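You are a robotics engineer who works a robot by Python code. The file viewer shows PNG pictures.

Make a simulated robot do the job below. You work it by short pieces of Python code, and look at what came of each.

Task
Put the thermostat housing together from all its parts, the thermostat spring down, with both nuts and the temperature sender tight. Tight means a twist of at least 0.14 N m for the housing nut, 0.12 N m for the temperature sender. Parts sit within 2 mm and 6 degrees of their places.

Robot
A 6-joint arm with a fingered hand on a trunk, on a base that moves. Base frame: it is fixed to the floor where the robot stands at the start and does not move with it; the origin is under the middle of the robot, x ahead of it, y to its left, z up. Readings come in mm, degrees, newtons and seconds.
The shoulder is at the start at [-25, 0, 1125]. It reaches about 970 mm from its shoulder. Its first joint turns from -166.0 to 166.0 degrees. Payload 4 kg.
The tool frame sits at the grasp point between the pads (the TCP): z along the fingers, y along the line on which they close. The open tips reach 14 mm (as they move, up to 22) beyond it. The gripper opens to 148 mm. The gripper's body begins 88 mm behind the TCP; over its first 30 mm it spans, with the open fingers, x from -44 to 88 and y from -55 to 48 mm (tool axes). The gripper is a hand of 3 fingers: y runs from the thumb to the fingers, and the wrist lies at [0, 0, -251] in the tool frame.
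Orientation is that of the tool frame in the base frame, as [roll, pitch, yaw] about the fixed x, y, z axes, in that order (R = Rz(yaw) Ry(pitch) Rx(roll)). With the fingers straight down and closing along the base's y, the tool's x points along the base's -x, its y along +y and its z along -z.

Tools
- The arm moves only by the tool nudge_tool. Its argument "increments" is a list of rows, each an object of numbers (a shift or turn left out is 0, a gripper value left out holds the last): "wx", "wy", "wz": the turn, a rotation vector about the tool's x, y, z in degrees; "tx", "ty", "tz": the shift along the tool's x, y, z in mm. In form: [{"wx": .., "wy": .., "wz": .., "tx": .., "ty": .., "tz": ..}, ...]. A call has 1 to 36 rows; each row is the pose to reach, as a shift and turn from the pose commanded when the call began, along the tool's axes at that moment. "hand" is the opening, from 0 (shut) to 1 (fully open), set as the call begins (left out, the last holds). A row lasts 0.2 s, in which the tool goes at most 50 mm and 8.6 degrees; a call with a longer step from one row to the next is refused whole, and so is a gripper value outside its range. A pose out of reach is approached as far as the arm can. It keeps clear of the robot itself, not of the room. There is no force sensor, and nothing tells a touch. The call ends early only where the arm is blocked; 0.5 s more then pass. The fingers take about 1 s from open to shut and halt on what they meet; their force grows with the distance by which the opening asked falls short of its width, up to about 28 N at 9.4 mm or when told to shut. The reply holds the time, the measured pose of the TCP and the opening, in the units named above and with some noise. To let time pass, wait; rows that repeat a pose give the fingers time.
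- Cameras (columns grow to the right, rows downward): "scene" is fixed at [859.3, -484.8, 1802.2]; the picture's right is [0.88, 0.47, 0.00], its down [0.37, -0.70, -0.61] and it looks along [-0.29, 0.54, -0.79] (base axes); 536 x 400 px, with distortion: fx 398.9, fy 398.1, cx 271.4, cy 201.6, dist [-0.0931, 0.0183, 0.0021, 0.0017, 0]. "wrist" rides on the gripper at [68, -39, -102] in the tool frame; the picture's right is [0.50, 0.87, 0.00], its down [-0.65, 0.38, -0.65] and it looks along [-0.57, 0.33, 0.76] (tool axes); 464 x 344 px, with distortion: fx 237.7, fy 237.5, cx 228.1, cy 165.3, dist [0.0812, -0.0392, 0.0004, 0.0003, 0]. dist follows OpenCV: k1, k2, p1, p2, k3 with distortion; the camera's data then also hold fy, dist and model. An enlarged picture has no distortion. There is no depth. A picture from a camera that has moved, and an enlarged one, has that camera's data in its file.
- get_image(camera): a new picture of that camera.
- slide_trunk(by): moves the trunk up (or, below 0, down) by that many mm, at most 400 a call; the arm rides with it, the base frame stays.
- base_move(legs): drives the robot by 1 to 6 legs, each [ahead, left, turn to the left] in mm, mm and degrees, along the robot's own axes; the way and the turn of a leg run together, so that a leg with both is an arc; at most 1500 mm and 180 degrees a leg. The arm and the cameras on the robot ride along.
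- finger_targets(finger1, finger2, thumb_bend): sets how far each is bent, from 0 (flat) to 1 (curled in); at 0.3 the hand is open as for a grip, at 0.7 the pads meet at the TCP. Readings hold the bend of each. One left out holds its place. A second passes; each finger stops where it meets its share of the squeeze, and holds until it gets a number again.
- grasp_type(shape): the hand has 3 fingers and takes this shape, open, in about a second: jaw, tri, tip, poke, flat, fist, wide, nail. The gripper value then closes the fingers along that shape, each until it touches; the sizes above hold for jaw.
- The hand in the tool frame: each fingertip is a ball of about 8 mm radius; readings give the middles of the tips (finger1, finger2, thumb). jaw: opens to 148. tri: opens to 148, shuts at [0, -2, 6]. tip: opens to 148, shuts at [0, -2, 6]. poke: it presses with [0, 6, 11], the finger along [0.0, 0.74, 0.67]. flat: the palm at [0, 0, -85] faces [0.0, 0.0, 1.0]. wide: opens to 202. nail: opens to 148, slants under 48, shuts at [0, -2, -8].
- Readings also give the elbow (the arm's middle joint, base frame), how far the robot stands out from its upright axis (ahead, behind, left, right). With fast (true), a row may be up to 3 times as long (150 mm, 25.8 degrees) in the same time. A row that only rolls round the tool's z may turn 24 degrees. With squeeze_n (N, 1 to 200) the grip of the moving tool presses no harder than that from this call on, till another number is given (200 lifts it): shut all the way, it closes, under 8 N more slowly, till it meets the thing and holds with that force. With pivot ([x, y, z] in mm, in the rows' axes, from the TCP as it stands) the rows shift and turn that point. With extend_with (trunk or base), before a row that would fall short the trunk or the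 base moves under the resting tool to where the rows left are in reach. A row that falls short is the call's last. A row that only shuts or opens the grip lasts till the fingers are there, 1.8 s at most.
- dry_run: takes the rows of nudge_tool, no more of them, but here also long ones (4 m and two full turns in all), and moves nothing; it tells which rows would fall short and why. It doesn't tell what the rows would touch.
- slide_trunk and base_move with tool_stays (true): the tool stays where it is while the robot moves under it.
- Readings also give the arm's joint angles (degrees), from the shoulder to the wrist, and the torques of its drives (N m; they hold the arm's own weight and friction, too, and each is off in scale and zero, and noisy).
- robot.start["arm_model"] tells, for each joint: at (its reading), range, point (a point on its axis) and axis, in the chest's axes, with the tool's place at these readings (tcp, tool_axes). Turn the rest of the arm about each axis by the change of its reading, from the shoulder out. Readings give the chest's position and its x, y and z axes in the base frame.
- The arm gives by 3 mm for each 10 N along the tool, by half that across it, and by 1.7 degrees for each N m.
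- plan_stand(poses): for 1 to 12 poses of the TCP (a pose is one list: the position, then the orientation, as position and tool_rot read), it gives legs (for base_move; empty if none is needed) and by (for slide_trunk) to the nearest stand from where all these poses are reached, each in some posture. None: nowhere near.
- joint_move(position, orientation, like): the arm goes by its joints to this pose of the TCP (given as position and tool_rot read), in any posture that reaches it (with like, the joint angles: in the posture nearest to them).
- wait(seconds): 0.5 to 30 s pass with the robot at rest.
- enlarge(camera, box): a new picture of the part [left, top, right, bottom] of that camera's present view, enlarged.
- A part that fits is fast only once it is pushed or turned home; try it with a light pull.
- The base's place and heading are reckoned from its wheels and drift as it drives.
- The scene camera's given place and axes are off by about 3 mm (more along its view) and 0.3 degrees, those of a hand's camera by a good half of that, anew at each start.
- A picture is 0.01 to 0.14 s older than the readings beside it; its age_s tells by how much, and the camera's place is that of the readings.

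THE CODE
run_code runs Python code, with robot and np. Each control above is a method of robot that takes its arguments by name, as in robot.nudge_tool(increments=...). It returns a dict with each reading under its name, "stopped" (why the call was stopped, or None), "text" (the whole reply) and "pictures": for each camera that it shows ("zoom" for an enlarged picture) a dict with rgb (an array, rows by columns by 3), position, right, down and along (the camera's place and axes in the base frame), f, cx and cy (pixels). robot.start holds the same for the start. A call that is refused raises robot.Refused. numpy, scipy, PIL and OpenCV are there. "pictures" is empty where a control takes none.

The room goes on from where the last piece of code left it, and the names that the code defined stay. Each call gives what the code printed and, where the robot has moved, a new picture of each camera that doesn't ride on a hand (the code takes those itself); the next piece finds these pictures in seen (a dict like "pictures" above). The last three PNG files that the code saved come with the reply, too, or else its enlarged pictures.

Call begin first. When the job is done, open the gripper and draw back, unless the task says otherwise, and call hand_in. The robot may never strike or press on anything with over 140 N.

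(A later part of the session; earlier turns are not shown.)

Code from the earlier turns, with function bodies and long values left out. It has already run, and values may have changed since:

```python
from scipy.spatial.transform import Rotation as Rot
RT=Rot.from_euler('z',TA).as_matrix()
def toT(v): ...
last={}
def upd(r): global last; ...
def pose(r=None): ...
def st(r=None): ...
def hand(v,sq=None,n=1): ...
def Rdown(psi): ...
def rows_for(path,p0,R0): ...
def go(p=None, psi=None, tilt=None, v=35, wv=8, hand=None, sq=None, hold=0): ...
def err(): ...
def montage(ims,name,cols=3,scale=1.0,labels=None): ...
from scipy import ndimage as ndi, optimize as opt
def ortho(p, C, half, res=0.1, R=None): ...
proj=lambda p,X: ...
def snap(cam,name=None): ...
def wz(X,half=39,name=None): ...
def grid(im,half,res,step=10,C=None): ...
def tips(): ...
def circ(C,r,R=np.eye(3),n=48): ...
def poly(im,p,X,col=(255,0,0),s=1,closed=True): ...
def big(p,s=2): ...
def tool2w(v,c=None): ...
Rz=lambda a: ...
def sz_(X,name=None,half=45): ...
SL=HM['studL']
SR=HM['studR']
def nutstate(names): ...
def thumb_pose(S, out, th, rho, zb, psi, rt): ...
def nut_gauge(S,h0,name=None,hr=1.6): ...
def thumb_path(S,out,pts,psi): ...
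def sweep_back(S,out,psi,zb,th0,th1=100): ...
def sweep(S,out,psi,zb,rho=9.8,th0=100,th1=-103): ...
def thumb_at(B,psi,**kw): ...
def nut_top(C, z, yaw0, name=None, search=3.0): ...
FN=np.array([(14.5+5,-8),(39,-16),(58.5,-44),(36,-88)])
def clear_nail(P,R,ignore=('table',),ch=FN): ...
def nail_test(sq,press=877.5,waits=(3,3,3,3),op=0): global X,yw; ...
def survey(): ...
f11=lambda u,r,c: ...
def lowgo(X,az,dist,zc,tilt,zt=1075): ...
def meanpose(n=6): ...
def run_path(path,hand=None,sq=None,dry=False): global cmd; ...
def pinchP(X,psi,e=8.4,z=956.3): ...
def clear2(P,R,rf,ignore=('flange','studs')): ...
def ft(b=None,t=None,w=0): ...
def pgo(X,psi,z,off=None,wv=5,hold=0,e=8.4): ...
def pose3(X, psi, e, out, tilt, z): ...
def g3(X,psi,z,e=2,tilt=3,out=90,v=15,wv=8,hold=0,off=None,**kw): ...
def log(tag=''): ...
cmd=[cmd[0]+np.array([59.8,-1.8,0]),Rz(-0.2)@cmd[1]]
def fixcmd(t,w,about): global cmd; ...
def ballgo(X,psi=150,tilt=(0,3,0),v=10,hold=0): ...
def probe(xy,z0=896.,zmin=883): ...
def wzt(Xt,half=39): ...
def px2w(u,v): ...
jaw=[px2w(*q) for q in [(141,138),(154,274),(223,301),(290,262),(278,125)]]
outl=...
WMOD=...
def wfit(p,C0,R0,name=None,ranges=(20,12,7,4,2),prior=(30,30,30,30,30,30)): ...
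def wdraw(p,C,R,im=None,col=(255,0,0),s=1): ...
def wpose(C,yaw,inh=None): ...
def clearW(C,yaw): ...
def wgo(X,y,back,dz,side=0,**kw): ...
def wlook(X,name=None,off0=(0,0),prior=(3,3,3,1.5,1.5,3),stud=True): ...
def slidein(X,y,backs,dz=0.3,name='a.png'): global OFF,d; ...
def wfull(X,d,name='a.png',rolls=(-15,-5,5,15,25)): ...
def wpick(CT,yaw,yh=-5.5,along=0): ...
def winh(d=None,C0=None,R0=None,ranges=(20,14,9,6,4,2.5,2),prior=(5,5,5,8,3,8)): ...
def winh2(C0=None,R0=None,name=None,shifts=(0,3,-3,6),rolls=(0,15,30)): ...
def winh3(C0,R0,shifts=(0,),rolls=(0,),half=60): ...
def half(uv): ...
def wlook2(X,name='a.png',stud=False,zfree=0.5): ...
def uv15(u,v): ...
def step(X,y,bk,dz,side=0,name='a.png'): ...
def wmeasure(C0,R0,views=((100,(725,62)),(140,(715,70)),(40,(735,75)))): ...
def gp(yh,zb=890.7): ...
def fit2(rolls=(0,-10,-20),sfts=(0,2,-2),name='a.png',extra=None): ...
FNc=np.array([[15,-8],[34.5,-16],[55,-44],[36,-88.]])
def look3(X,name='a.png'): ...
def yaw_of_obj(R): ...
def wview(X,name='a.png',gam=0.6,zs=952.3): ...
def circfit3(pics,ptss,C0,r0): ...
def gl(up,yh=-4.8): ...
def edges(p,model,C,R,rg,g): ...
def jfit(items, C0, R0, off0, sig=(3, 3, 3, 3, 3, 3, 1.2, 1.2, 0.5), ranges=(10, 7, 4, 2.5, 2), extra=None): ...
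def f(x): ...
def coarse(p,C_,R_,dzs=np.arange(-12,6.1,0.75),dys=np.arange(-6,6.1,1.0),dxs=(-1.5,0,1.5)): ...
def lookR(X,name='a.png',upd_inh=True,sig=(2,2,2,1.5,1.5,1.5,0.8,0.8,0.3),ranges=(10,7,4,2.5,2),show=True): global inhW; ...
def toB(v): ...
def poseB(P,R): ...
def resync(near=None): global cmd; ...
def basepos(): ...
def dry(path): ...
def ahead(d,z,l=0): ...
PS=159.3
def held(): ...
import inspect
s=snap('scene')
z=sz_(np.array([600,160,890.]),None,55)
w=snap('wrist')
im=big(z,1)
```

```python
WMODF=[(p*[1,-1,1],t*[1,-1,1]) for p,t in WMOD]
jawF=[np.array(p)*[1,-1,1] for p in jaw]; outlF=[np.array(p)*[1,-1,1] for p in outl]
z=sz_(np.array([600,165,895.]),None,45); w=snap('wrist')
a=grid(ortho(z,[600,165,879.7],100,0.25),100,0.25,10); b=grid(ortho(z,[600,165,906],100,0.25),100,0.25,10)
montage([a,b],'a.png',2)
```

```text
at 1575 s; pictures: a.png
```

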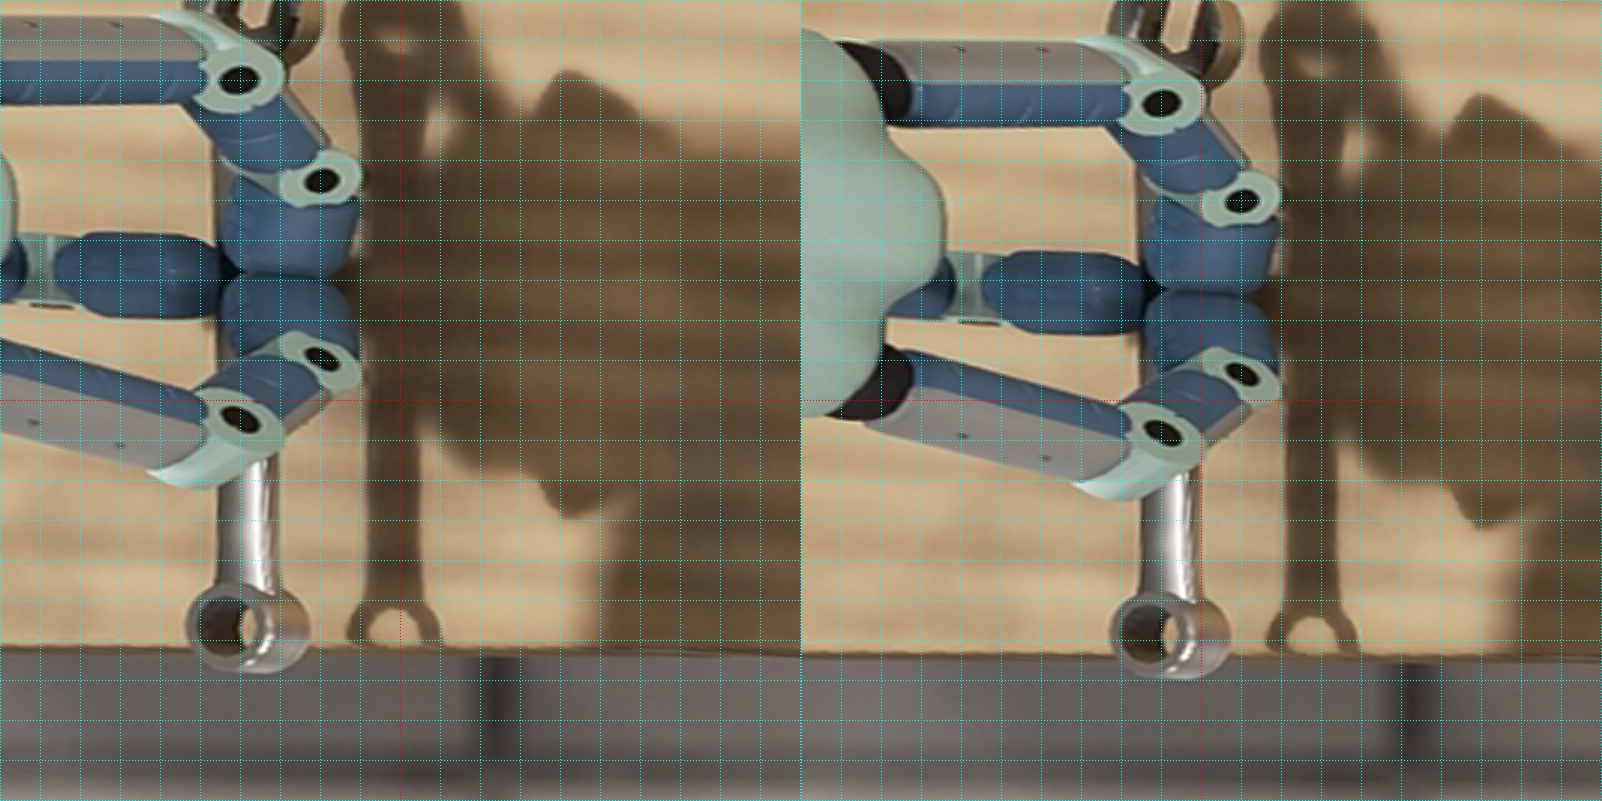

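```python
go([625,160,888],0,v=7); go([561,160,888],0,v=12,hold=1); log(); b=np.array(last['joint torques'])
assert held()
go([561,160,885],0,hold=1); log(); b=np.array(last['joint torques'])
for z in (883.5,882,881,880,879):
    go([561,160,z],0,hold=1); log(); T=np.array(last['joint torques'])-b
    if T[1]+T[3]>1.4: break
z=sz_(np.array([560,165,885.]),None,45); w=snap('wrist'); montage([z,w],'a.png',2,1.5)
```

```text
t 1577.7 psi 0 z 888.0 err [ 0.6  0.9 -1. ] tq [ -0.28 -18.03  -7.81  -0.08   0.1   -0.08] r [ 9.1  8.2 19.1] tz [-7.8 -8.3 -9.2]
 t 1578.1 psi 0 z 885.0 err [ 2.1 -0.4  0.2] tq [ -0.95 -18.27  -7.65  -0.12  -0.04  -0.05] r [ 9.1  8.2 19.1] tz [-7.8 -8.3 -9.2]
 t 1578.6 psi 0 z 883.5 err [1.2 0.5 0.2] tq [ -0.58 -18.48  -7.38  -0.12  -0.01  -0.09] r [ 9.1  8.2 19.1] tz [-7.8 -8.3 -9.2]
 t 1579.3 psi 0 z 882.0 err [2.2 0.3 0.4] tq [ -1.04 -18.03  -7.85  -0.19   0.14  -0.02] r [ 9.1  8.2 19.1] tz [-7.8 -8.3 -9.2]
 t 1579.8 psi 0 z 881.0 err [2.3 0.4 1.2] tq [ -0.67 -18.28  -7.46  -0.12  -0.01  -0.06] r [ 9.1  8.2 19.1] tz [-7.8 -8.3 -9.2]
 t 1580.3 psi 0 z 880.0 err [ 0.4 -0.4  0.3] tq [ -0.82 -18.71  -7.59  -0.08   0.06  -0.06] r [ 9.1  8.2 19.1] tz [-7.8 -8.3 -9.2]
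 t 1581.0 psi 0 z 879.0 err [ 0.4 -0.4  1. ] tq [ -0.89 -17.97  -7.24  -0.13  -0.08  -0.05] r [ 9.1  8.2 19.1] tz [-7.8 -8.3 -9.2]
at 1581 s; pictures: scene, a.png
```

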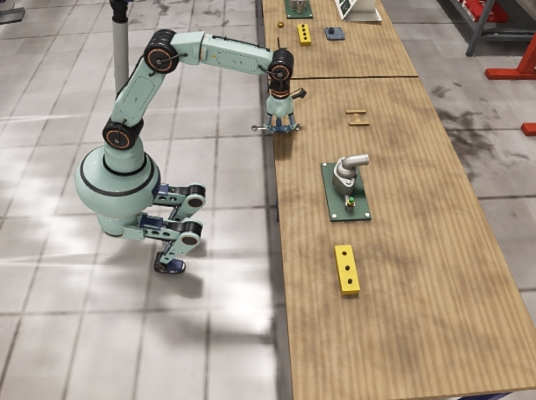

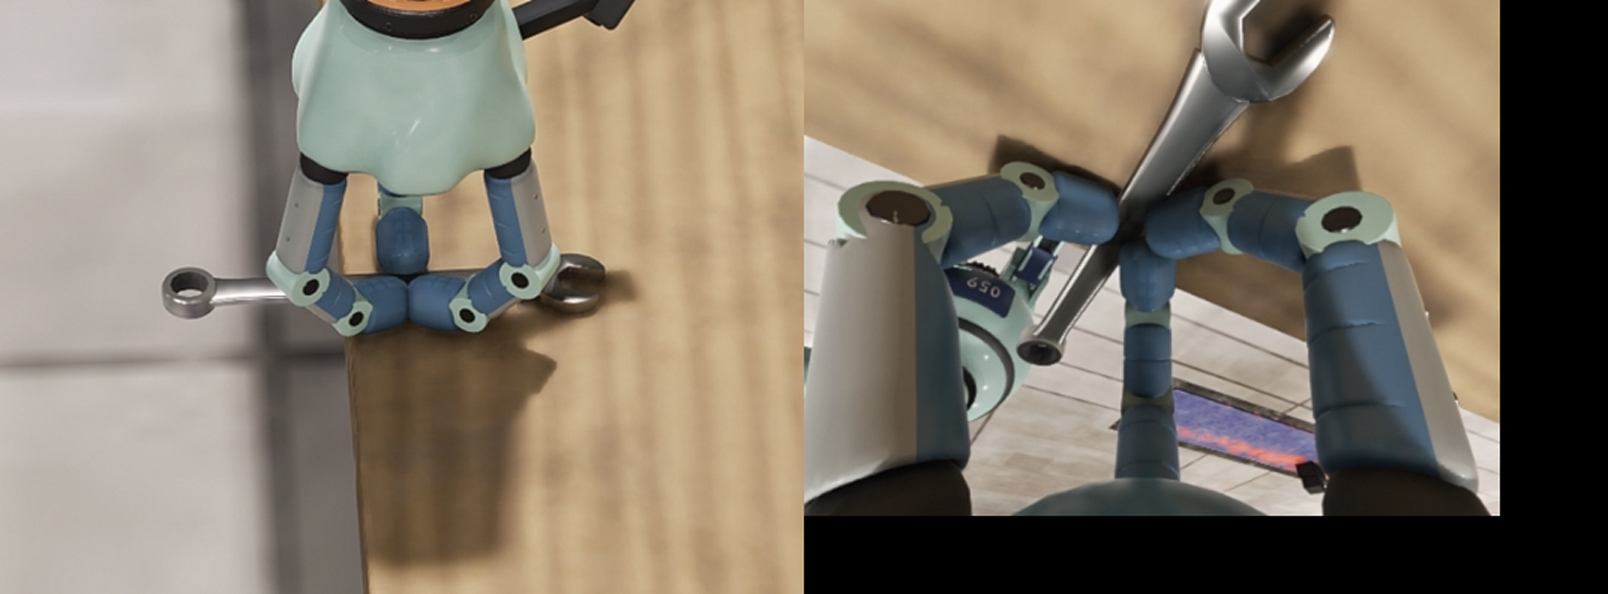

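```python
b=np.array([-0.8,-18.25,0,-7.55,-0.1,0,0])
for z in (878,877,876,875):
    go([561,160,z],0,hold=1); log(); T=np.array(last['joint torques'])-b
    if T[1]+T[3]>1.4 or not held(): break
z=sz_(np.array([560,165,885.]),None,45); w=snap('wrist'); montage([z,w],'a.png',2,1.5)
```

```text
t 1581.5 psi 0 z 878.0 err [ 1.8 -0.1  1.1] tq [ -0.64 -16.91  -6.37  -0.11  -0.08  -0.08] r [ 8.1  8.2 19.1] tz [-8.7 -8.3 -9.2]
at 1582 s; pictures: scene, a.png
```

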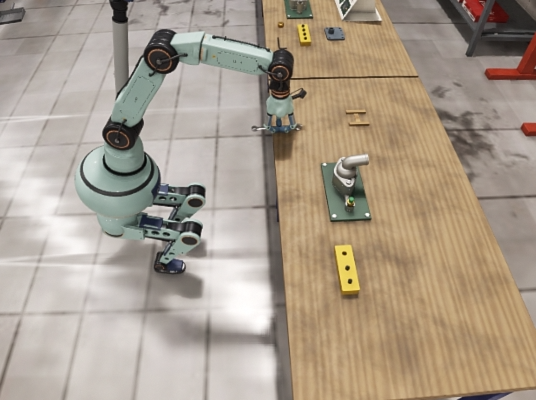

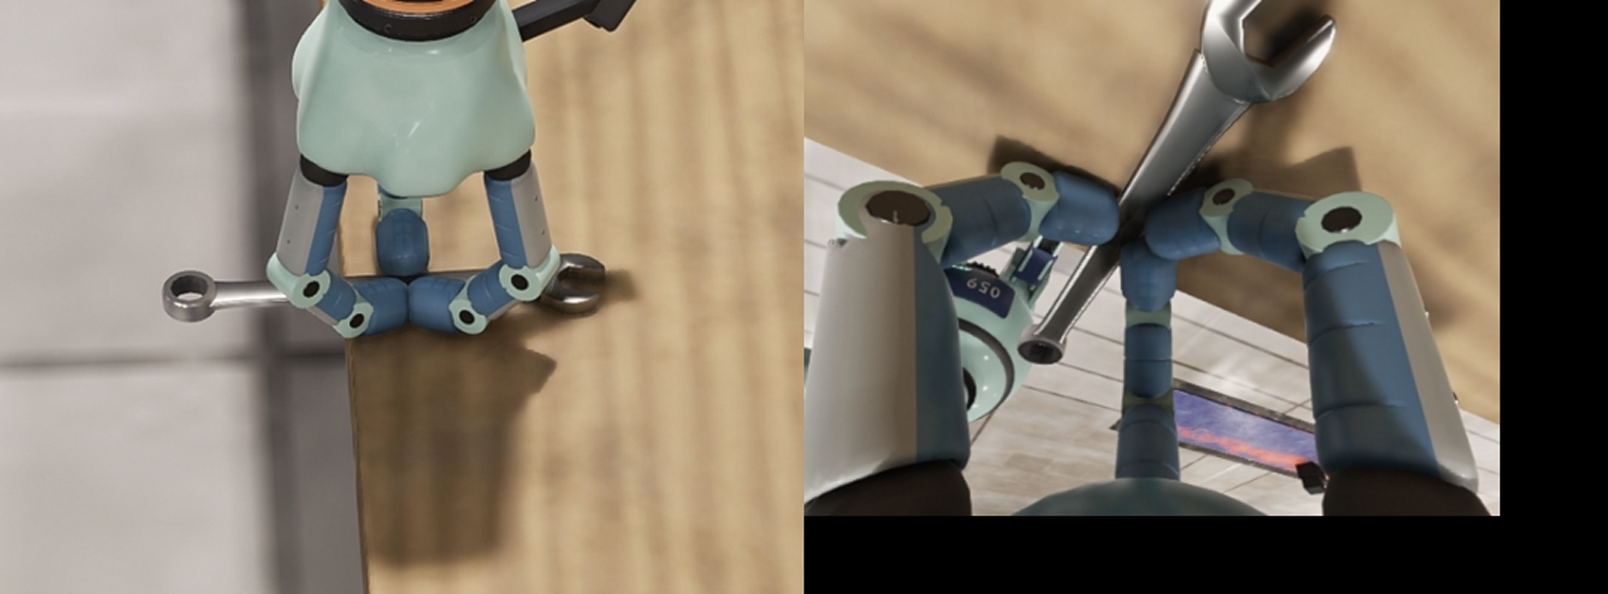

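```python
hand(20/148,sq=6,n=4); log(); z1=sz_(np.array([560,165,885.]),None,45)
hand(28/148,n=3); log(); z2=sz_(np.array([560,165,885.]),None,45); w=snap('wrist'); montage([z1,z2,w],'a.png',3,1.0)
```

```text
t 1583.0 psi 0 z 878.0 err [1.6 0.3 1.4] tq [ -0.56 -16.76  -6.21  -0.25  -0.11  -0.03] r [18.8 18.3 17.8] tz [-6.9 -8.5 -8.2]
 t 1584.3 psi 0 z 878.0 err [ 1.3 -0.4  1.5] tq [ -0.63 -17.64  -7.26  -0.15  -0.06  -0.05] r [19.9 18.1 20.1] tz [-9.9 -9.1 -8.6]
at 1584 s; pictures: scene, a.png
```

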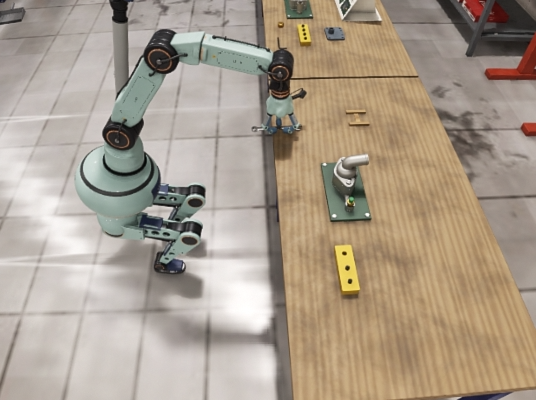

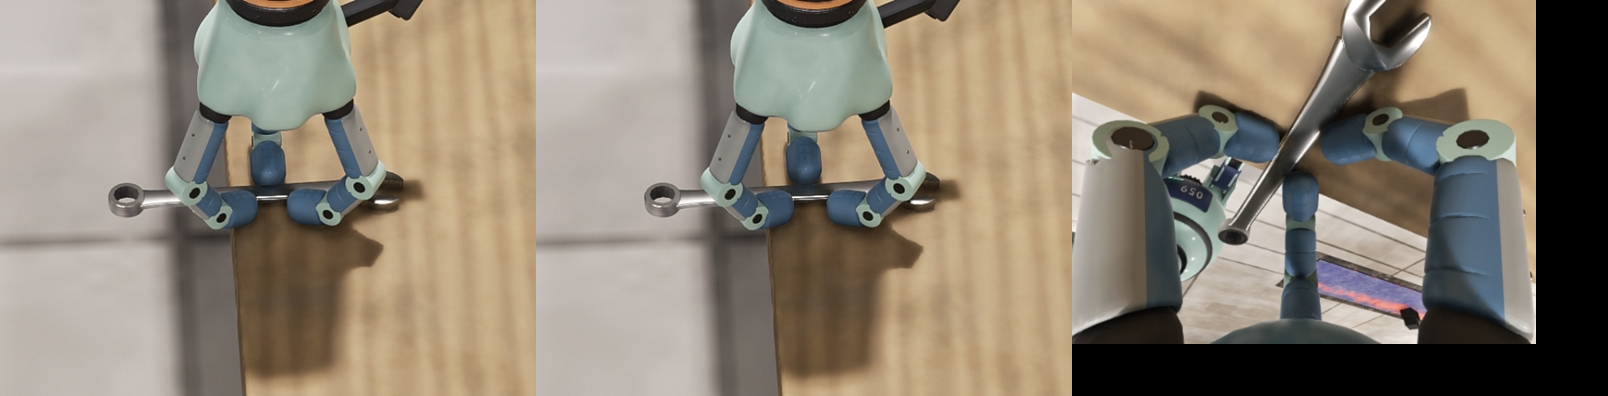

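```python
hand(34/148,n=2)
go([561,160,884],0,v=3,hold=1); z1=sz_(np.array([560,165,885.]),None,45)
go([561,160,900],0,v=8); go([561,160,975],0,v=25,hold=1); log()
z2=sz_(np.array([560,165,885.]),None,40); w=snap('wrist'); montage([z1,z2,w,grid(ortho(z2,[560,165,884],100,0.4),100,0.4,10)],'a.png',2,1.3)
```

```text
t 1588.0 psi 0 z 975.0 err [0.8 0.2 0.2] tq [ -1.17 -17.56  -7.28  -0.2    0.01  -0.03] r [25.  26.  25.2] tz [-8.1 -7.8 -8.7]
at 1588 s; pictures: scene, a.png
```

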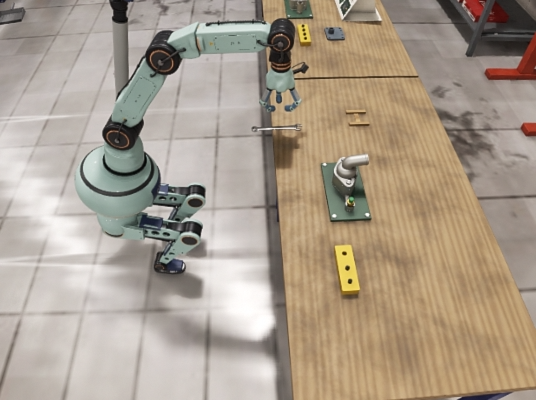

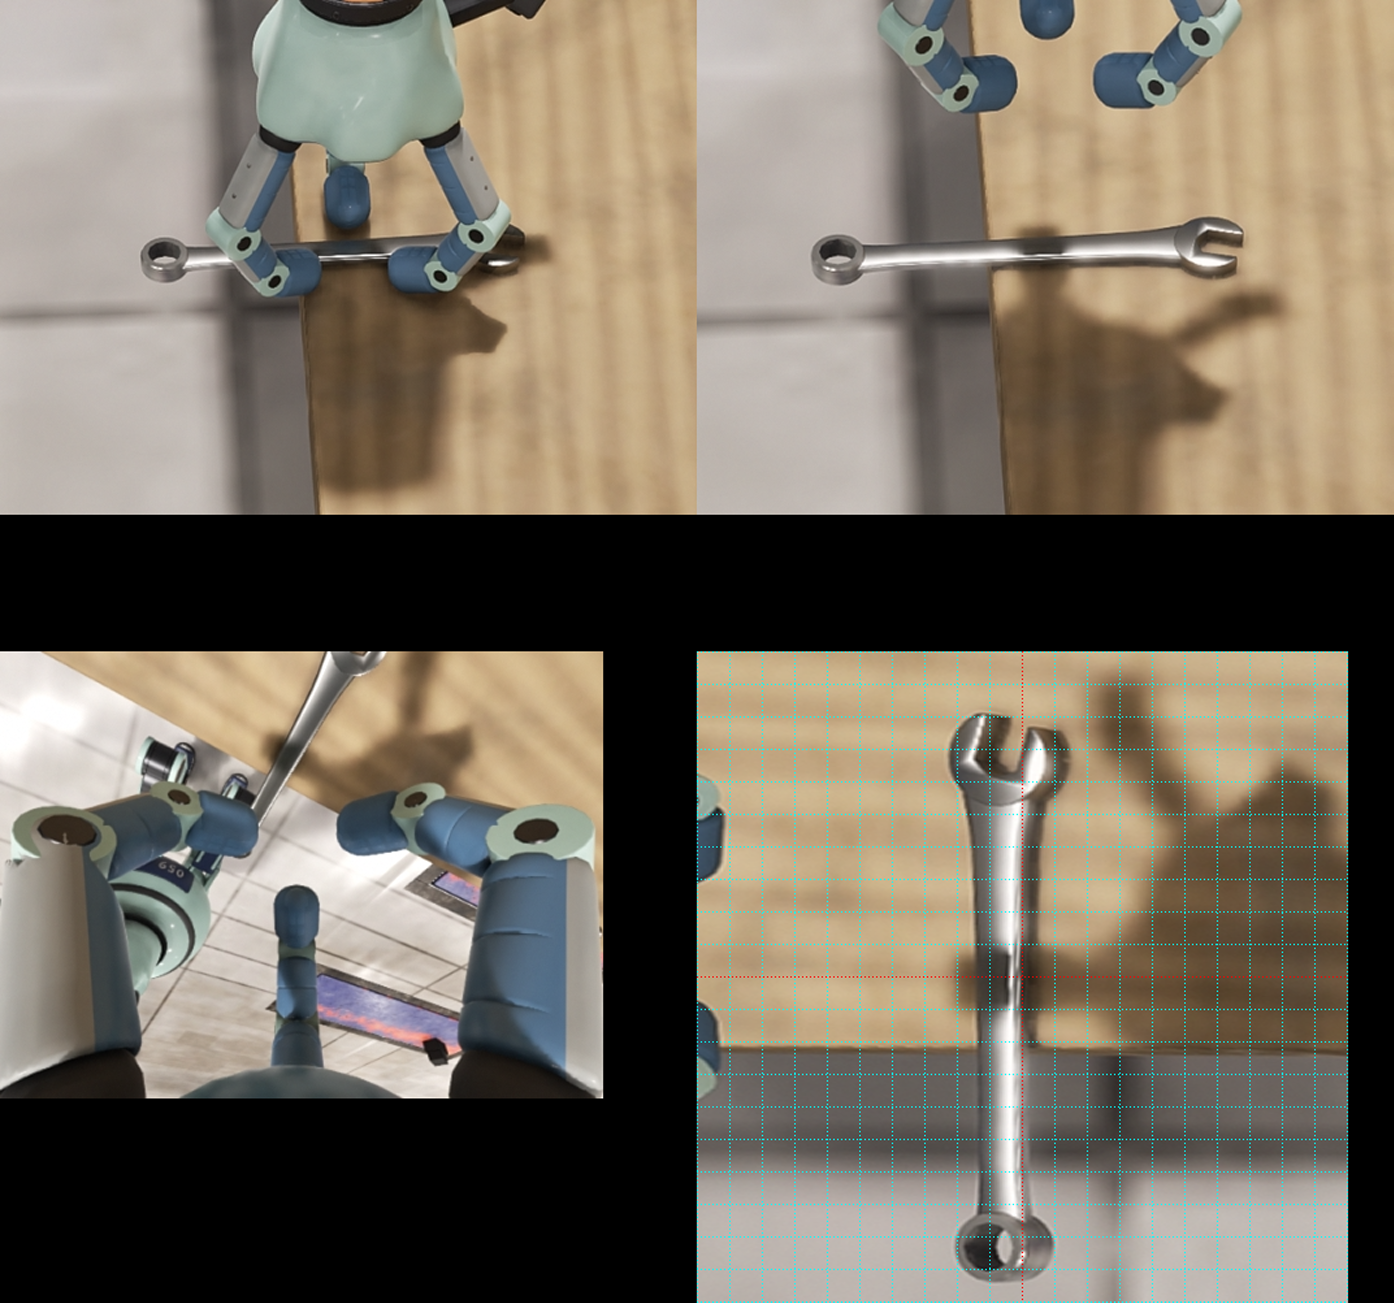

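```python
print(last['trunk travel left (down, up)'],last['chest position'],last['chest axes'],last['stands out'])
r=upd(robot.slide_trunk(by=271)); resync(); st(); print(last['trunk travel left (down, up)'],last['chest position'],last['chest axes'],last['stands out'],basepos())
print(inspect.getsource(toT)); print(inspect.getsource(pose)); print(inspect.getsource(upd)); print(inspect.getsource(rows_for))
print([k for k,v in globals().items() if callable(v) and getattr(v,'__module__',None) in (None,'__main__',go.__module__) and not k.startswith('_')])
```

```text
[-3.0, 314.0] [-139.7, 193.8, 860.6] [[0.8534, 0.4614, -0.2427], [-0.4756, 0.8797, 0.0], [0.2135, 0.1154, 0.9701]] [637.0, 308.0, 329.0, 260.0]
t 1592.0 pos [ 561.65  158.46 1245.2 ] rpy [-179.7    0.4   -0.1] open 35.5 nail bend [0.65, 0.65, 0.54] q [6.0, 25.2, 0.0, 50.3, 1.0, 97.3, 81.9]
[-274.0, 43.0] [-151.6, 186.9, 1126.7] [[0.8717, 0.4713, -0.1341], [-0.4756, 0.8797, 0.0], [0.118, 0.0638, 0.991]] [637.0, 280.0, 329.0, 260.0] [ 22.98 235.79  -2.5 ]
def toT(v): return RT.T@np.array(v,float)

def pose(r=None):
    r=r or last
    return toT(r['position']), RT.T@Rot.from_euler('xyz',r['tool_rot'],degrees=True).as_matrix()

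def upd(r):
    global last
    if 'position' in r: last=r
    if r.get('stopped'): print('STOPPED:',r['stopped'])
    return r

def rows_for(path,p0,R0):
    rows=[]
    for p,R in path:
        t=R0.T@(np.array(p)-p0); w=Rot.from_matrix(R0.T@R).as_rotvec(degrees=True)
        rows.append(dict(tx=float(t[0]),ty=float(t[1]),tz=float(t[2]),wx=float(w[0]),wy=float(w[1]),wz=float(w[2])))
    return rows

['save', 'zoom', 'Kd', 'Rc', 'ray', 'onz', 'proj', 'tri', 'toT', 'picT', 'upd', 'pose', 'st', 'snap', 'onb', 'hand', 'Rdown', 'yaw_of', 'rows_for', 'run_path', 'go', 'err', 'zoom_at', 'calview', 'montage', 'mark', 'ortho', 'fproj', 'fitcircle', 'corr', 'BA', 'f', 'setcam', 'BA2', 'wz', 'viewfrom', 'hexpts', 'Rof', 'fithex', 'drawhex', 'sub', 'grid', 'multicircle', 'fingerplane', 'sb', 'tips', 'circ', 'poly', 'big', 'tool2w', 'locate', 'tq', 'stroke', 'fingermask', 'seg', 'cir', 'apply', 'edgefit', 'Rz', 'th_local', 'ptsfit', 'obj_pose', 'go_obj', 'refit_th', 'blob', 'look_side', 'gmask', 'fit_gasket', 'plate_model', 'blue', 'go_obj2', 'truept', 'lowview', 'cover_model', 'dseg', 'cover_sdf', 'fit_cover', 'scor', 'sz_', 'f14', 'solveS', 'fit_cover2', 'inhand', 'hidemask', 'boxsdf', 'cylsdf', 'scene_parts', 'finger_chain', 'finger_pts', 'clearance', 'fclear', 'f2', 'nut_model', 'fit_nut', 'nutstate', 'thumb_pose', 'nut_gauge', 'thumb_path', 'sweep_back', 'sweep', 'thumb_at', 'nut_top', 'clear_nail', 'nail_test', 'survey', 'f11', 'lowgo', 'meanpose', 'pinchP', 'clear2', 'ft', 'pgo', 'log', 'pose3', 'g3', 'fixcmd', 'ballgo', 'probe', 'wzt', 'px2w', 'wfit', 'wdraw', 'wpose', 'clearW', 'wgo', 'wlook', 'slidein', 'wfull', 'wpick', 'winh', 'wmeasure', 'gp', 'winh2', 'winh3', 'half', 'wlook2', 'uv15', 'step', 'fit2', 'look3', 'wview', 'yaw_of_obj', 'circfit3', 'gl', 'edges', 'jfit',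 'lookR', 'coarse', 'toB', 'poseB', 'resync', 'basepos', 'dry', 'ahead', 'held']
at 1592 s; pictures: scene
```

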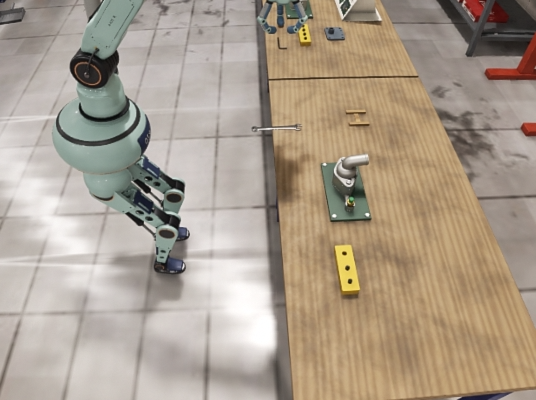

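```python
AM=robot.start['arm_model']; AX=np.array(AM['axis']); PT=np.array(AM['point']); Q0=np.array(AM['at']); RG=np.array(AM['range']); JI=[0,1,3,4,5,6]
def chest(r=None):
    r=r or last; return toT(r['chest position']), RT.T@np.array(r['chest axes']).T
def fk(q,ch=None,full=False):
    cp,cR=ch or chest(); R=np.eye(3); t=np.zeros(3); pts=[]; axs=[]
    for i in JI:
        a=AX[i]/np.linalg.norm(AX[i]); pts.append(cp+cR@(R@PT[i]+t)); axs.append(cR@R@a)
        Q=Rot.from_rotvec(a*(q[i]-Q0[i]),degrees=True).as_matrix(); t=R@(PT[i]-Q@PT[i])+t; R=R@Q
    P=cp+cR@(R@np.array(AM['tcp'])+t); Rt=cR@R@np.array(AM['tool_axes']).T
    return (P,Rt,np.array(pts),np.array(axs)) if full else (P,Rt)
def ik(P,R,q0,ch=None):
    def f(x):
        q=np.zeros(7); q[JI]=x; p,r=fk(q,ch); return np.r_[p-P,Rot.from_matrix(r@R.T).as_rotvec(degrees=True)*4]
    o=opt.least_squares(f,np.array(q0,float)[JI]); q=np.zeros(7); q[JI]=o.x; return q,np.linalg.norm(o.fun)
def Rh(yaw,roll=0,pitch=0):
    # horizontal hand pointing along yaw; roll 0 = thumb on top; pitch>0 = fingers point down
    B=np.array([[0,0,1.],[-1,0,0],[0,-1,0]]); return Rz(yaw)@Rot.from_euler('y',pitch,degrees=True).as_matrix()@B@Rz(roll)
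p_,R_=fk(last['joint angles']); print(p_,pose()[0],Rot.from_matrix(R_@pose()[1].T).as_rotvec(degrees=True),chest()[0]); print(Rh(0),Rh(0,180))
np.set_printoptions(suppress=True,precision=1)
def sols(P,R,ch):
    out=[]
    for q5,q6,q7 in ((0,-40,0),(60,-40,100),(-60,-40,-100),(60,-40,-100),(-60,-40,100),(120,40,0),(-120,40,0),(0,40,0)):
        q,e=ik(P,R,[0,40,0,100,q5,q6,q7],ch); q[[4,6]]=(q[[4,6]]+180)%360-180
        if e<1 and not any(np.abs(q-o).max()<2 for o in out): out.append(q)
    return out
cp,cR=chest()
for db,da in ((0,0),(-100,-100),(0,-100),(-200,-100)):
    ch=(cp+[da,db,0],cR); print('base shift',da,db)
    for nm,P,R in (('pick',[514,171,882],Rh(0,180)),('put',[514,171,882],Rh(0,0)),('L0',SL-110*Rz(-8.6)[:,0]-[0,0,7],Rh(-8.6)),('L-30',SL-110*Rz(-38)[:,0]-[0,0,7],Rh(-38)),('R0',SR-110*Rz(13.4)[:,0]-[0,0,7],Rh(13.4)),('R-30',SR-110*Rz(-17)[:,0]-[0,0,7],Rh(-17))):
        print('  ',nm,sols(np.array(P,float),R,ch))
np.set_printoptions(precision=2)
```

```text
[ 561.72  159.97 1244.72] [ 561.65  158.46 1245.2 ] [-0.04  0.03 -0.02] [ -34.52  238.17 1126.7 ]
[[ 0.  0.  1.]
 [-1.  0.  0.]
 [ 0. -1.  0.]] [[ 0.  0.  1.]
 [ 1.  0.  0.]
 [-0.  1.  0.]]
base shift 0 0
   pick [array([  10.3,   61.9,    0. ,  131.5,  -13.5, -110.7,   -3.4]), array([ 10.3,  61.9,   0. , 131.5, 166.5, 110.7, 176.6])]
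   put [array([  10.3,   61.9,    0. ,  131.5,  -13.5, -110.7,  176.6]), array([ 10.3,  61.9,   0. , 131.5, 166.5, 110.7,  -3.4])]
   L0 [array([  27.3,   53.3,    0. ,  108.3,  -21.1,  -80.5, -172.6]), array([ 27.3,  53.3,   0. , 108.3, 158.9,  80.5,   7.4])]
   L-30 [array([  5.2,  53.1,   0. , 105.7,  31.2, -78. , 173.6]), array([   5.2,   53.1,    0. ,  105.7, -148.8,   78. ,   -6.4])]
   R0 [array([  45.8,   66.8,    0. ,   71.6,  -63.4,  -77.5, -145.3]), array([ 45.8,  66.8,   0. ,  71.6, 116.6,  77.5,  34.7])]
   R-30 [array([  30.5,   55.1,    0. ,  102.1,  -16.2,  -75.6, -171.8]), array([ 30.6,  55.1,   0. , 102.1, 163.8,  75.6,   8.2])]
base shift -100 -100
   pick [array([ -7.1,  60. ,   0. , 117.1,   4.7, -94.9,  -0.5]), array([  -7.1,   60.1,    0. ,  117.1, -175.3,   94.9,  179.4])]
   put [array([ -7.1,  60. ,   0. , 117.1,   4.7, -94.9, 179.5]), array([  -7.1,   60.1,    0. ,  117.1, -175.3,   94.9,   -0.6])]
   L0 [array([  12.2,   55.6,    0. ,   97.1,   -6.3,  -70.6, -176.3]), array([ 12.2,  55.6,   0. ,  97.1, 173.7,  70.6,   3.7])]
   L-30 [array([ -6. ,  59.9,   0. ,  83.7,  45.1, -69.4, 159.5]), array([  -6. ,   59.9,    0. ,   83.7, -134.9,   69.4,  -20.5])]
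   R0 [array([  32.8,   66.3,    0. ,   69.9,  -53. ,  -68.9, -148.3]), array([ 32.8,  66.3,   0. ,  69.9, 127. ,  68.9,  31.7])]
   R-30 [array([  15.9,   57.3,    0. ,   92.1,   -1.2,  -66.9, -177.4]), array([ 15.9,  57.3,   0. ,  92.1, 178.8,  66.9,   2.6])]
base shift -100 0
   pick [array([  7.2,  60.1,   0. , 116.4,  -9.6, -94.2,   0.3]), array([   7.2,   60.1,    0. ,  116.4,  170.4,   94.2, -179.7])]
   put [array([   7.2,   60.1,    0. ,  116.4,   -9.6,  -94.2, -179.7]), array([  7.2,  60.1,   0. , 116.4, 170.4,  94.2,   0.3])]
   L0 [array([  22.2,   58.6,    0. ,   89.1,  -17.3,  -66.7, -169.9]), array([ 22.2,  58.6,   0. ,  89.1, 162.7,  66.7,  10. ])]
   L-30 [array([  3.9,  60.1,   0. ,  83.1,  35.4, -65.3, 164.1]), array([   3.9,   60.1,    0. ,   83.1, -144.6,   65.3,  -15.9])]
   R0 [array([  39.6,   77.6,    0. ,   44.5,  -63.5,  -65.9, -132.1]), array([ 39.6,  77.6,   0. ,  44.4, 116.4,  65.9,  47.9])]
   R-30 [array([  25.2,   61.2,    0. ,   82.2,  -11.9,  -61.5, -170.9]), array([ 25.2,  61.2,   0. ,  82.1, 168.1,  61.5,   9.1])]
base shift -100 -200
   pick [array([-20.9,  60.7,   0. , 113.4,  18.3, -92.1,  -2.2]), array([ -20.9,   60.7,    0. ,  113.4, -161.7,   92.1,  177.8])]
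   put [array([-20.9,  60.7,   0. , 113.4,  18.3, -92.1, 177.8]), array([ -20.9,   60.7,    0. ,  113.3, -161.7,   92.1,   -2.2])]
   L0 [array([  1.2,  54.4,   0. , 100.7,   5.3, -72.8, 178.6]), array([   1.2,   54.4,    0. ,  100.7, -174.7,   72.9,   -1.4])]
   L-30 [array([-15.7,  61.7,   0. ,  79.6,  54.7, -72.4, 153.6]), array([ -15.7,   61.7,    0. ,   79.6, -125.3,   72.5,  -26.4])]
   R0 [array([  24.5,   60.2,    0. ,   84.9,  -42.9,  -71. , -158.9]), array([ 24.6,  60.2,   0. ,  84.8, 137.1,  71. ,  21.1])]
   R-30 [array([  5.4,  55.4,   0. ,  97.4,   9.8, -70.6, 177.5]), array([   5.4,   55.4,    0. ,   97.4, -170.2,   70.6,   -2.6])]
at 1592 s; pictures: none, as the robot has not moved
```

```python
def jm(P,R,like=None):
    global cmd
    kw=dict(position=[float(x) for x in RT@np.array(P,float)],orientation=[float(x) for x in Rot.from_matrix(RT@R).as_euler('xyz',degrees=True)])
    if like is not None: kw['like']=[float(x) for x in like]
    r=upd(robot.joint_move(**kw)); cmd=[np.array(P,float),R]; print(r['text'][:200]); return r
def mv(P=None,R=None,v=20,wv=6,hold=0,hand=None,sq=None,about=None):
    p0,R0=cmd; P=p0 if P is None else np.array(P,float); R=R0 if R is None else R
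    w=Rot.from_matrix(R@R0.T).as_rotvec(degrees=True); ab=np.zeros(3) if about is None else np.array(about,float)
    a0=p0+R0@ab; a1=P+R@ab
    n=int(max(1,np.ceil(np.linalg.norm(P-p0)/v),np.ceil(np.linalg.norm(w)/wv))); path=[]
    for k in range(1,n+1):
        Rk=Rot.from_rotvec(w*k/n,degrees=True).as_matrix()@R0; path.append((a0+(a1-a0)*k/n-Rk@ab,Rk))
    return run_path(path+[path[-1]]*hold,hand,sq)
def lg(tag=''):
    e=err(); print(tag,'t',last['time_s'],'P',cmd[0].round(1),'err',e[0].round(1),e[1].round(1),'tq',np.array(last['joint torques'])[JI],'r',tips()[[0,2,4]].round(1),'tz',tips()[[1,3,5]].round(1),'q',np.array(last['joint angles'])[JI].round(0))
upd(robot.slide_trunk(by=-100)); resync(); print(chest()[0])
upd(robot.grasp_type(shape='jaw')); hand(8/148,sq=200,n=5)
go([520,171,1150],90,hold=1); lg()
q,e=ik(np.array([480,171,1080.]),Rh(0,180),[10,30,0,130,0,-70,0]); print(q,e)
jm([480,171,1080],Rh(0,180),q); lg()
z=sz_(cmd[0]-[50,0,0],None,50); w=snap('wrist'); montage([z,w],'a.png',2,1.5)
```

```text
[ -44.6   238.82 1030.1 ]
 t 1601.0 P [ 520.  171. 1150.] err [-1.   1.2 -1.3] [-0.5 -0.2  0. ] tq [ -1.   -16.57  -7.51  -0.18   0.16  -0.03] r [11.3 12.3 12.2] tz [6.  5.7 6.3] q [ 5. 15. 62.  0. 92. -7.]
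[ 13.65  -1.9    0.   150.29 -16.8  -70.42   8.43] 5.130164022521962e-11
Traceback (most recent call last):
  File "code249", line 20, in <module>
    jm([480,171,1080],Rh(0,180),q); lg()
    ~~^^^^^^^^^^^^^^^^^^^^^^^^^^^^
  File "code249", line 5, in jm
    r=upd(robot.joint_move(**kw)); cmd=[np.array(P,float),R]; print(r['text'][:200]); return r
          ~~~~~~~~~~~~~~~~^^^^^^
Refused: it found no way there; nothing moved
at 1601 s; pictures: scene
```

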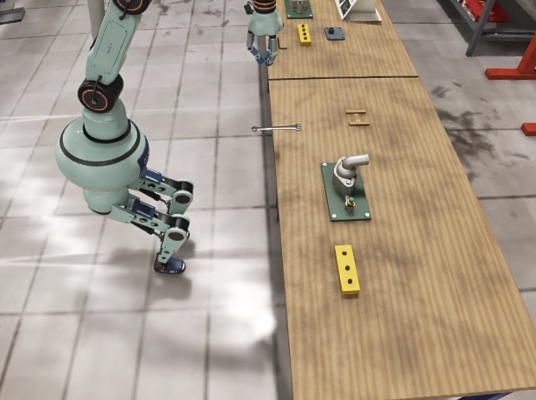

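```python
go([640,171,1150],90)
upd(robot.base_move(legs=[[-110,-70,2.5]])); resync(); print(basepos(),chest()[0]); lg()
np.set_printoptions(precision=0); ch=chest()
for nm,P,R in (('hi',[560,171,1080],Rh(0,180)),('pre',[430,171,882],Rh(0,180)),('pick',[514,171,882],Rh(0,180)),('put',[514,171,882],Rh(-25,0)),('L0',SL-110*Rz(-68.6)[:,0]-[0,0,7],Rh(-68.6)),('L-30',SL-110*Rz(-98)[:,0]-[0,0,7],Rh(-98)),('R0',SR-110*Rz(13.4)[:,0]-[0,0,7],Rh(13.4)),('R-30',SR-110*Rz(-17)[:,0]-[0,0,7],Rh(-17))):
    print('  ',nm,sols(np.array(P,float),R,ch))
np.set_printoptions(precision=2)
q,e=ik(np.array([600,171,1080.]),Rh(0,180),[10,30,0,130,0,-70,0]); print(q,e)
jm([600,171,1080],Rh(0,180),q); lg()
z=sz_(cmd[0]-[50,0,0],None,50); w=snap('wrist'); montage([z,w],'a.png',2,1.5)
```

```text
time_s: 1602.4
position: [427.0, 454.9, 1149.2]
tool_rot: [179.8, 0.6, 120.6]
opening: 7.0
shape: jaw
bend: [0.68, 0.68, 0.68]
fingertips: [[9.2, 6.6, 6.0], [-11.1, 5.3, 5.7], [-0.4, -12.2, 6.3]]
joint angles: [4.0, 40.2, 0.0, 16.1, 0.3, 112.7, -6.0]
joint torques: [-1.07, -21.37, 1.16, -5.5, -0.2, -0.07, -0.04]
elbow: [149.3, 328.2, 1231.6]
out of reach, approached as far as the arm can: row 3 (row 3: joint 5 at its end (1 is at the shoulder); short by 11.0 mm and 0.0 degrees)
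joints allow a turn about the tool's z of: [170.0, -160.0]
trunk travel left (down, up): [-174.0, 143.0]
robot x, y, heading: [-100.9, 214.3, 28.3]
stands out: [629.0, 313.0, 329.0, 260.0]
chest position: [-160.6, 182.3, 1029.7]
chest axes: [[0.864, 0.4671, -0.188], [-0.4756, 0.8797, 0.0], [0.1653, 0.0894, 0.9822]]
ep 40.3187340483554 er 0.6630085589808693
Traceback (most recent call last):
  File "code250", line 1, in <module>
    go([640,171,1150],90)
    ~~^^^^^^^^^^^^^^^^^^^
  File "code10", line 35, in go
    try: r=run_path(path,hand,sq)
           ~~~~~~~~^^^^^^^^^^^^^^
  File "code137", line 20, in run_path
    print(r['text']); print('ep',ep,'er',er); cmd=list(pose()); raise RuntimeError('stopped')
                                                                ^^^^^^^^^^^^^^^^^^^^^^^^^^^^^
RuntimeError: stopped
at 1602 s; pictures: scene
```

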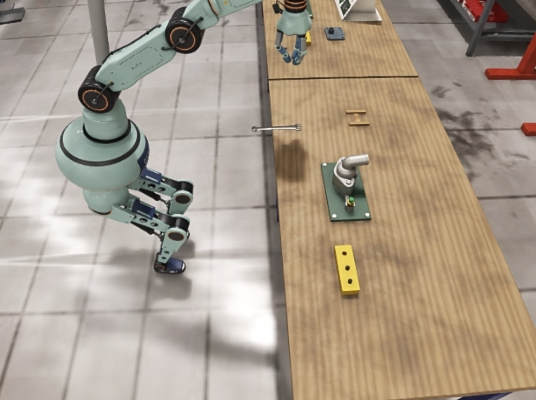

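```python
resync(); go([540,171,1130],90)
upd(robot.base_move(legs=[[-110,-70,2.5]])); resync(); print(basepos(),chest()[0]); lg()
np.set_printoptions(precision=0); ch=chest()
for nm,P,R in (('hi',[560,171,1080],Rh(0,180)),('pre',[430,171,882],Rh(0,180)),('pick',[514,171,882],Rh(0,180)),('put',[514,171,882],Rh(-25,0)),('L0',SL-110*Rz(-68.6)[:,0]-[0,0,7],Rh(-68.6)),('L-30',SL-110*Rz(-98)[:,0]-[0,0,7],Rh(-98)),('R0',SR-110*Rz(13.4)[:,0]-[0,0,7],Rh(13.4)),('R-30',SR-110*Rz(-17)[:,0]-[0,0,7],Rh(-17))):
    print('  ',nm,sols(np.array(P,float),R,ch))
np.set_printoptions(precision=2)
q,e=ik(np.array([580,171,1100.]),Rh(0,180),[10,30,0,130,0,-70,0]); print(q,e)
jm([580,171,1100],Rh(0,180),q); lg()
z=sz_(cmd[0]-[50,0,0],None,50); w=snap('wrist'); montage([z,w],'a.png',2,1.5)
```

```text
[-91.42 170.45   0.2 ] [-160.58  170.23 1029.3 ]
 t 1605.1 P [ 426.1  124.7 1129.6] err [0. 0. 0.] [0. 0. 0.] tq [ -0.78 -18.19  -7.04  -0.05  -0.05  -0.1 ] r [11.3 12.3 12.2] tz [6.  5.7 6.3] q [ 6. 18. 59.  1. 92. -8.]
   hi [array([ -0.,  17.,   0., 117.,   0., -54.,  -0.]), array([  -0.,   17.,    0.,  117., -180.,   54.,  180.])]
   pre [array([ -0.,  40.,   0., 136.,   0., -97.,  -0.]), array([  -0.,   40.,    0.,  136., -180.,   97.,  180.])]
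   pick [array([ -0.,  42.,   0., 121.,   0., -84.,  -0.]), array([  -0.,   42.,    0.,  121., -180.,   84.,  180.])]
   put [array([-14.,  43.,   0., 115.,  39., -83., 171.]), array([ -14.,   43.,    0.,  115., -141.,   83.,   -9.])]
   L0 []
   L-30 []
   R0 [array([  37.,   58.,    0.,   63.,  -58.,  -64., -135.]), array([ 37.,  58.,   0.,  63., 122.,  64.,  45.])]
   R-30 [array([  21.,   45.,    0.,   89.,   -4.,  -55., -174.]), array([ 21.,  45.,   0.,  89., 176.,  55.,   6.])]
[ -0.14  16.73   0.   111.94   0.13 -49.48  -0.12] 4.514688898230941e-13
time_s: 1608.4
position: [410.8, 444.0, 1100.3]
tool_rot: [89.8, 0.0, 120.8]
opening: 7.0
shape: jaw
bend: [0.68, 0.68, 0.68]
fingertips: [[9.2, 6.6, 6.0], [-11.1, 5.3, 5.7], [-0.4, -12.2, 6.3]]
joint
 t 1608.4 P [ 580.  171. 1100.] err [0.2 0.  0.3] [ 0.  -0.2 -0. ] tq [ -1.19 -16.7   -6.64  -0.08  -1.12  -0.1 ] r [11.3 12.3 12.2] tz [6.  5.7 6.3] q [ -0.  17. 112.   0. -50.  -0.]
at 1608 s; pictures: scene, a.png
```

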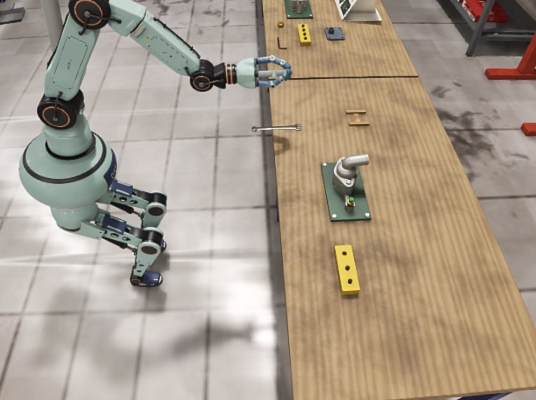

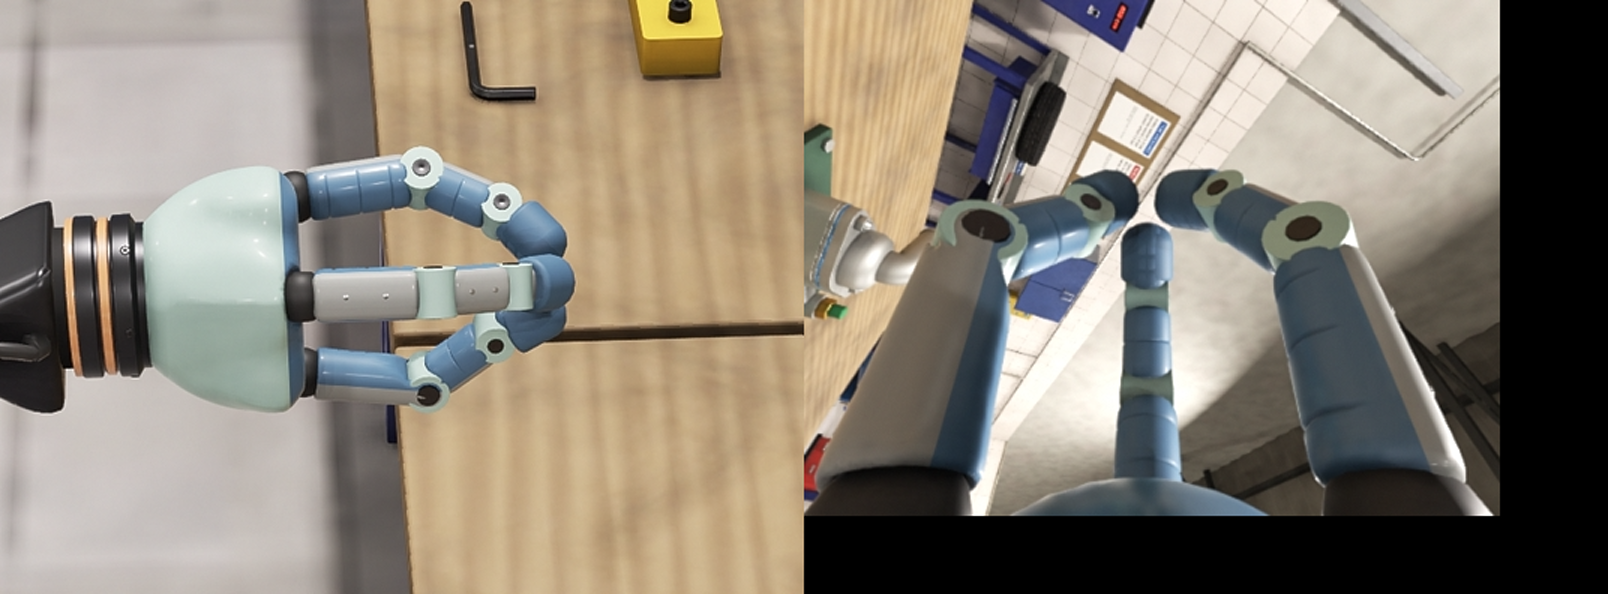

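```python
mv([450,171,1020],v=30,hand=34/148); mv([425,171,950],v=25); mv([425,171,888],v=15,hold=2); lg()
z=sz_(np.array([470,171,885.]),None,45); w=snap('wrist')
T=np.array(last['fingertips'])
im=big(z,1)
for t in T: poly(im,z,circ(tool2w(t),8),(255,0,0))
montage([im,w],'a.png',2,1.5)
```

```text
t 1612.7 P [425. 171. 888.] err [-0.4  0.3  1. ] [ 0.  -0.1  0.1] tq [ -0.89 -17.51  -1.24  -0.21  -1.01  -0.04] r [25.3 26.3 24.2] tz [5.8 6.9 5.7] q [ -0.  39. 138.   0. -98.   0.]
at 1613 s; pictures: scene, a.png
```

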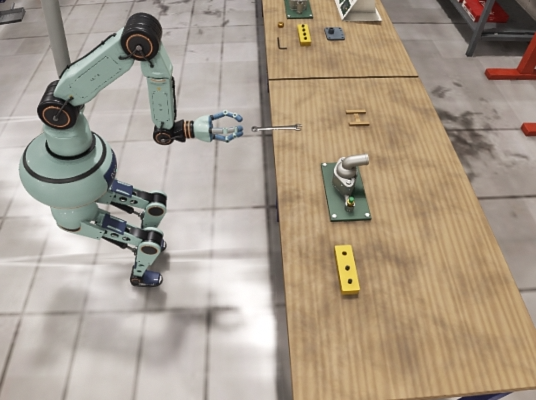

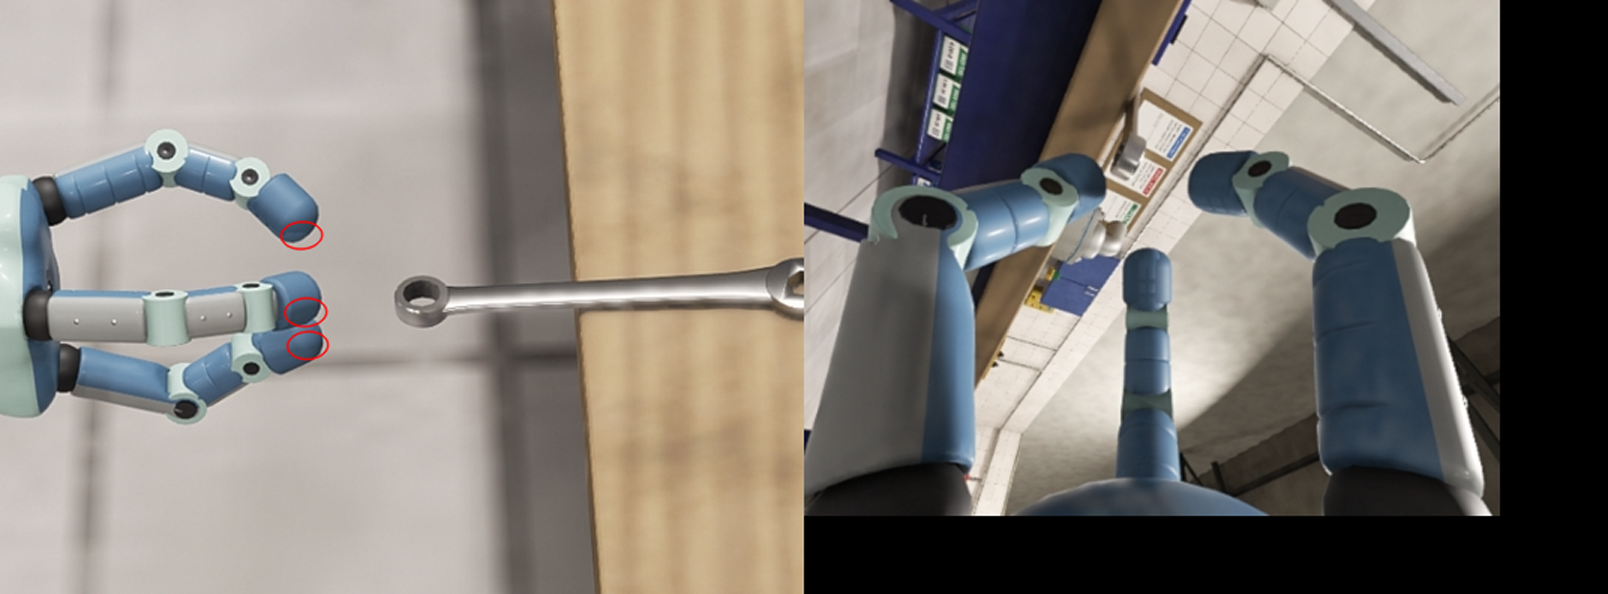

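```python
def vbasis(p,X):
    d=np.array(X,float)-p['position']; d/=np.linalg.norm(d); l=np.cross([0,0,1.],d); l/=np.linalg.norm(l); u=np.cross(d,l); return np.c_[u,l,d]
def upr(p,X,half=20,res=0.08,step=5,gam=1):
    im=ortho(p,X,half,res,vbasis(p,X))
    if gam!=1: im=np.clip((im/255.)**gam*255,0,255).astype(np.uint8)
    return grid(im,half,res,step) if step else im
def uprpt(p,X,right,up):
    B=vbasis(p,X); return proj(p,np.array(X,float)+up*B[:,0]-right*B[:,1])[0]
RC=np.array([477,168,881.]); PS=[]
for P in ([435,168,895],[435,110,895],[435,168,940]):
    mv(P,v=20,hold=2); PS.append(wz(RC,45))
mv([435,168,895],hold=1)
montage([upr(p,RC,20,0.08) for p in PS],'a.png',3)
```

```text
at 1617 s; pictures: scene, a.png
```

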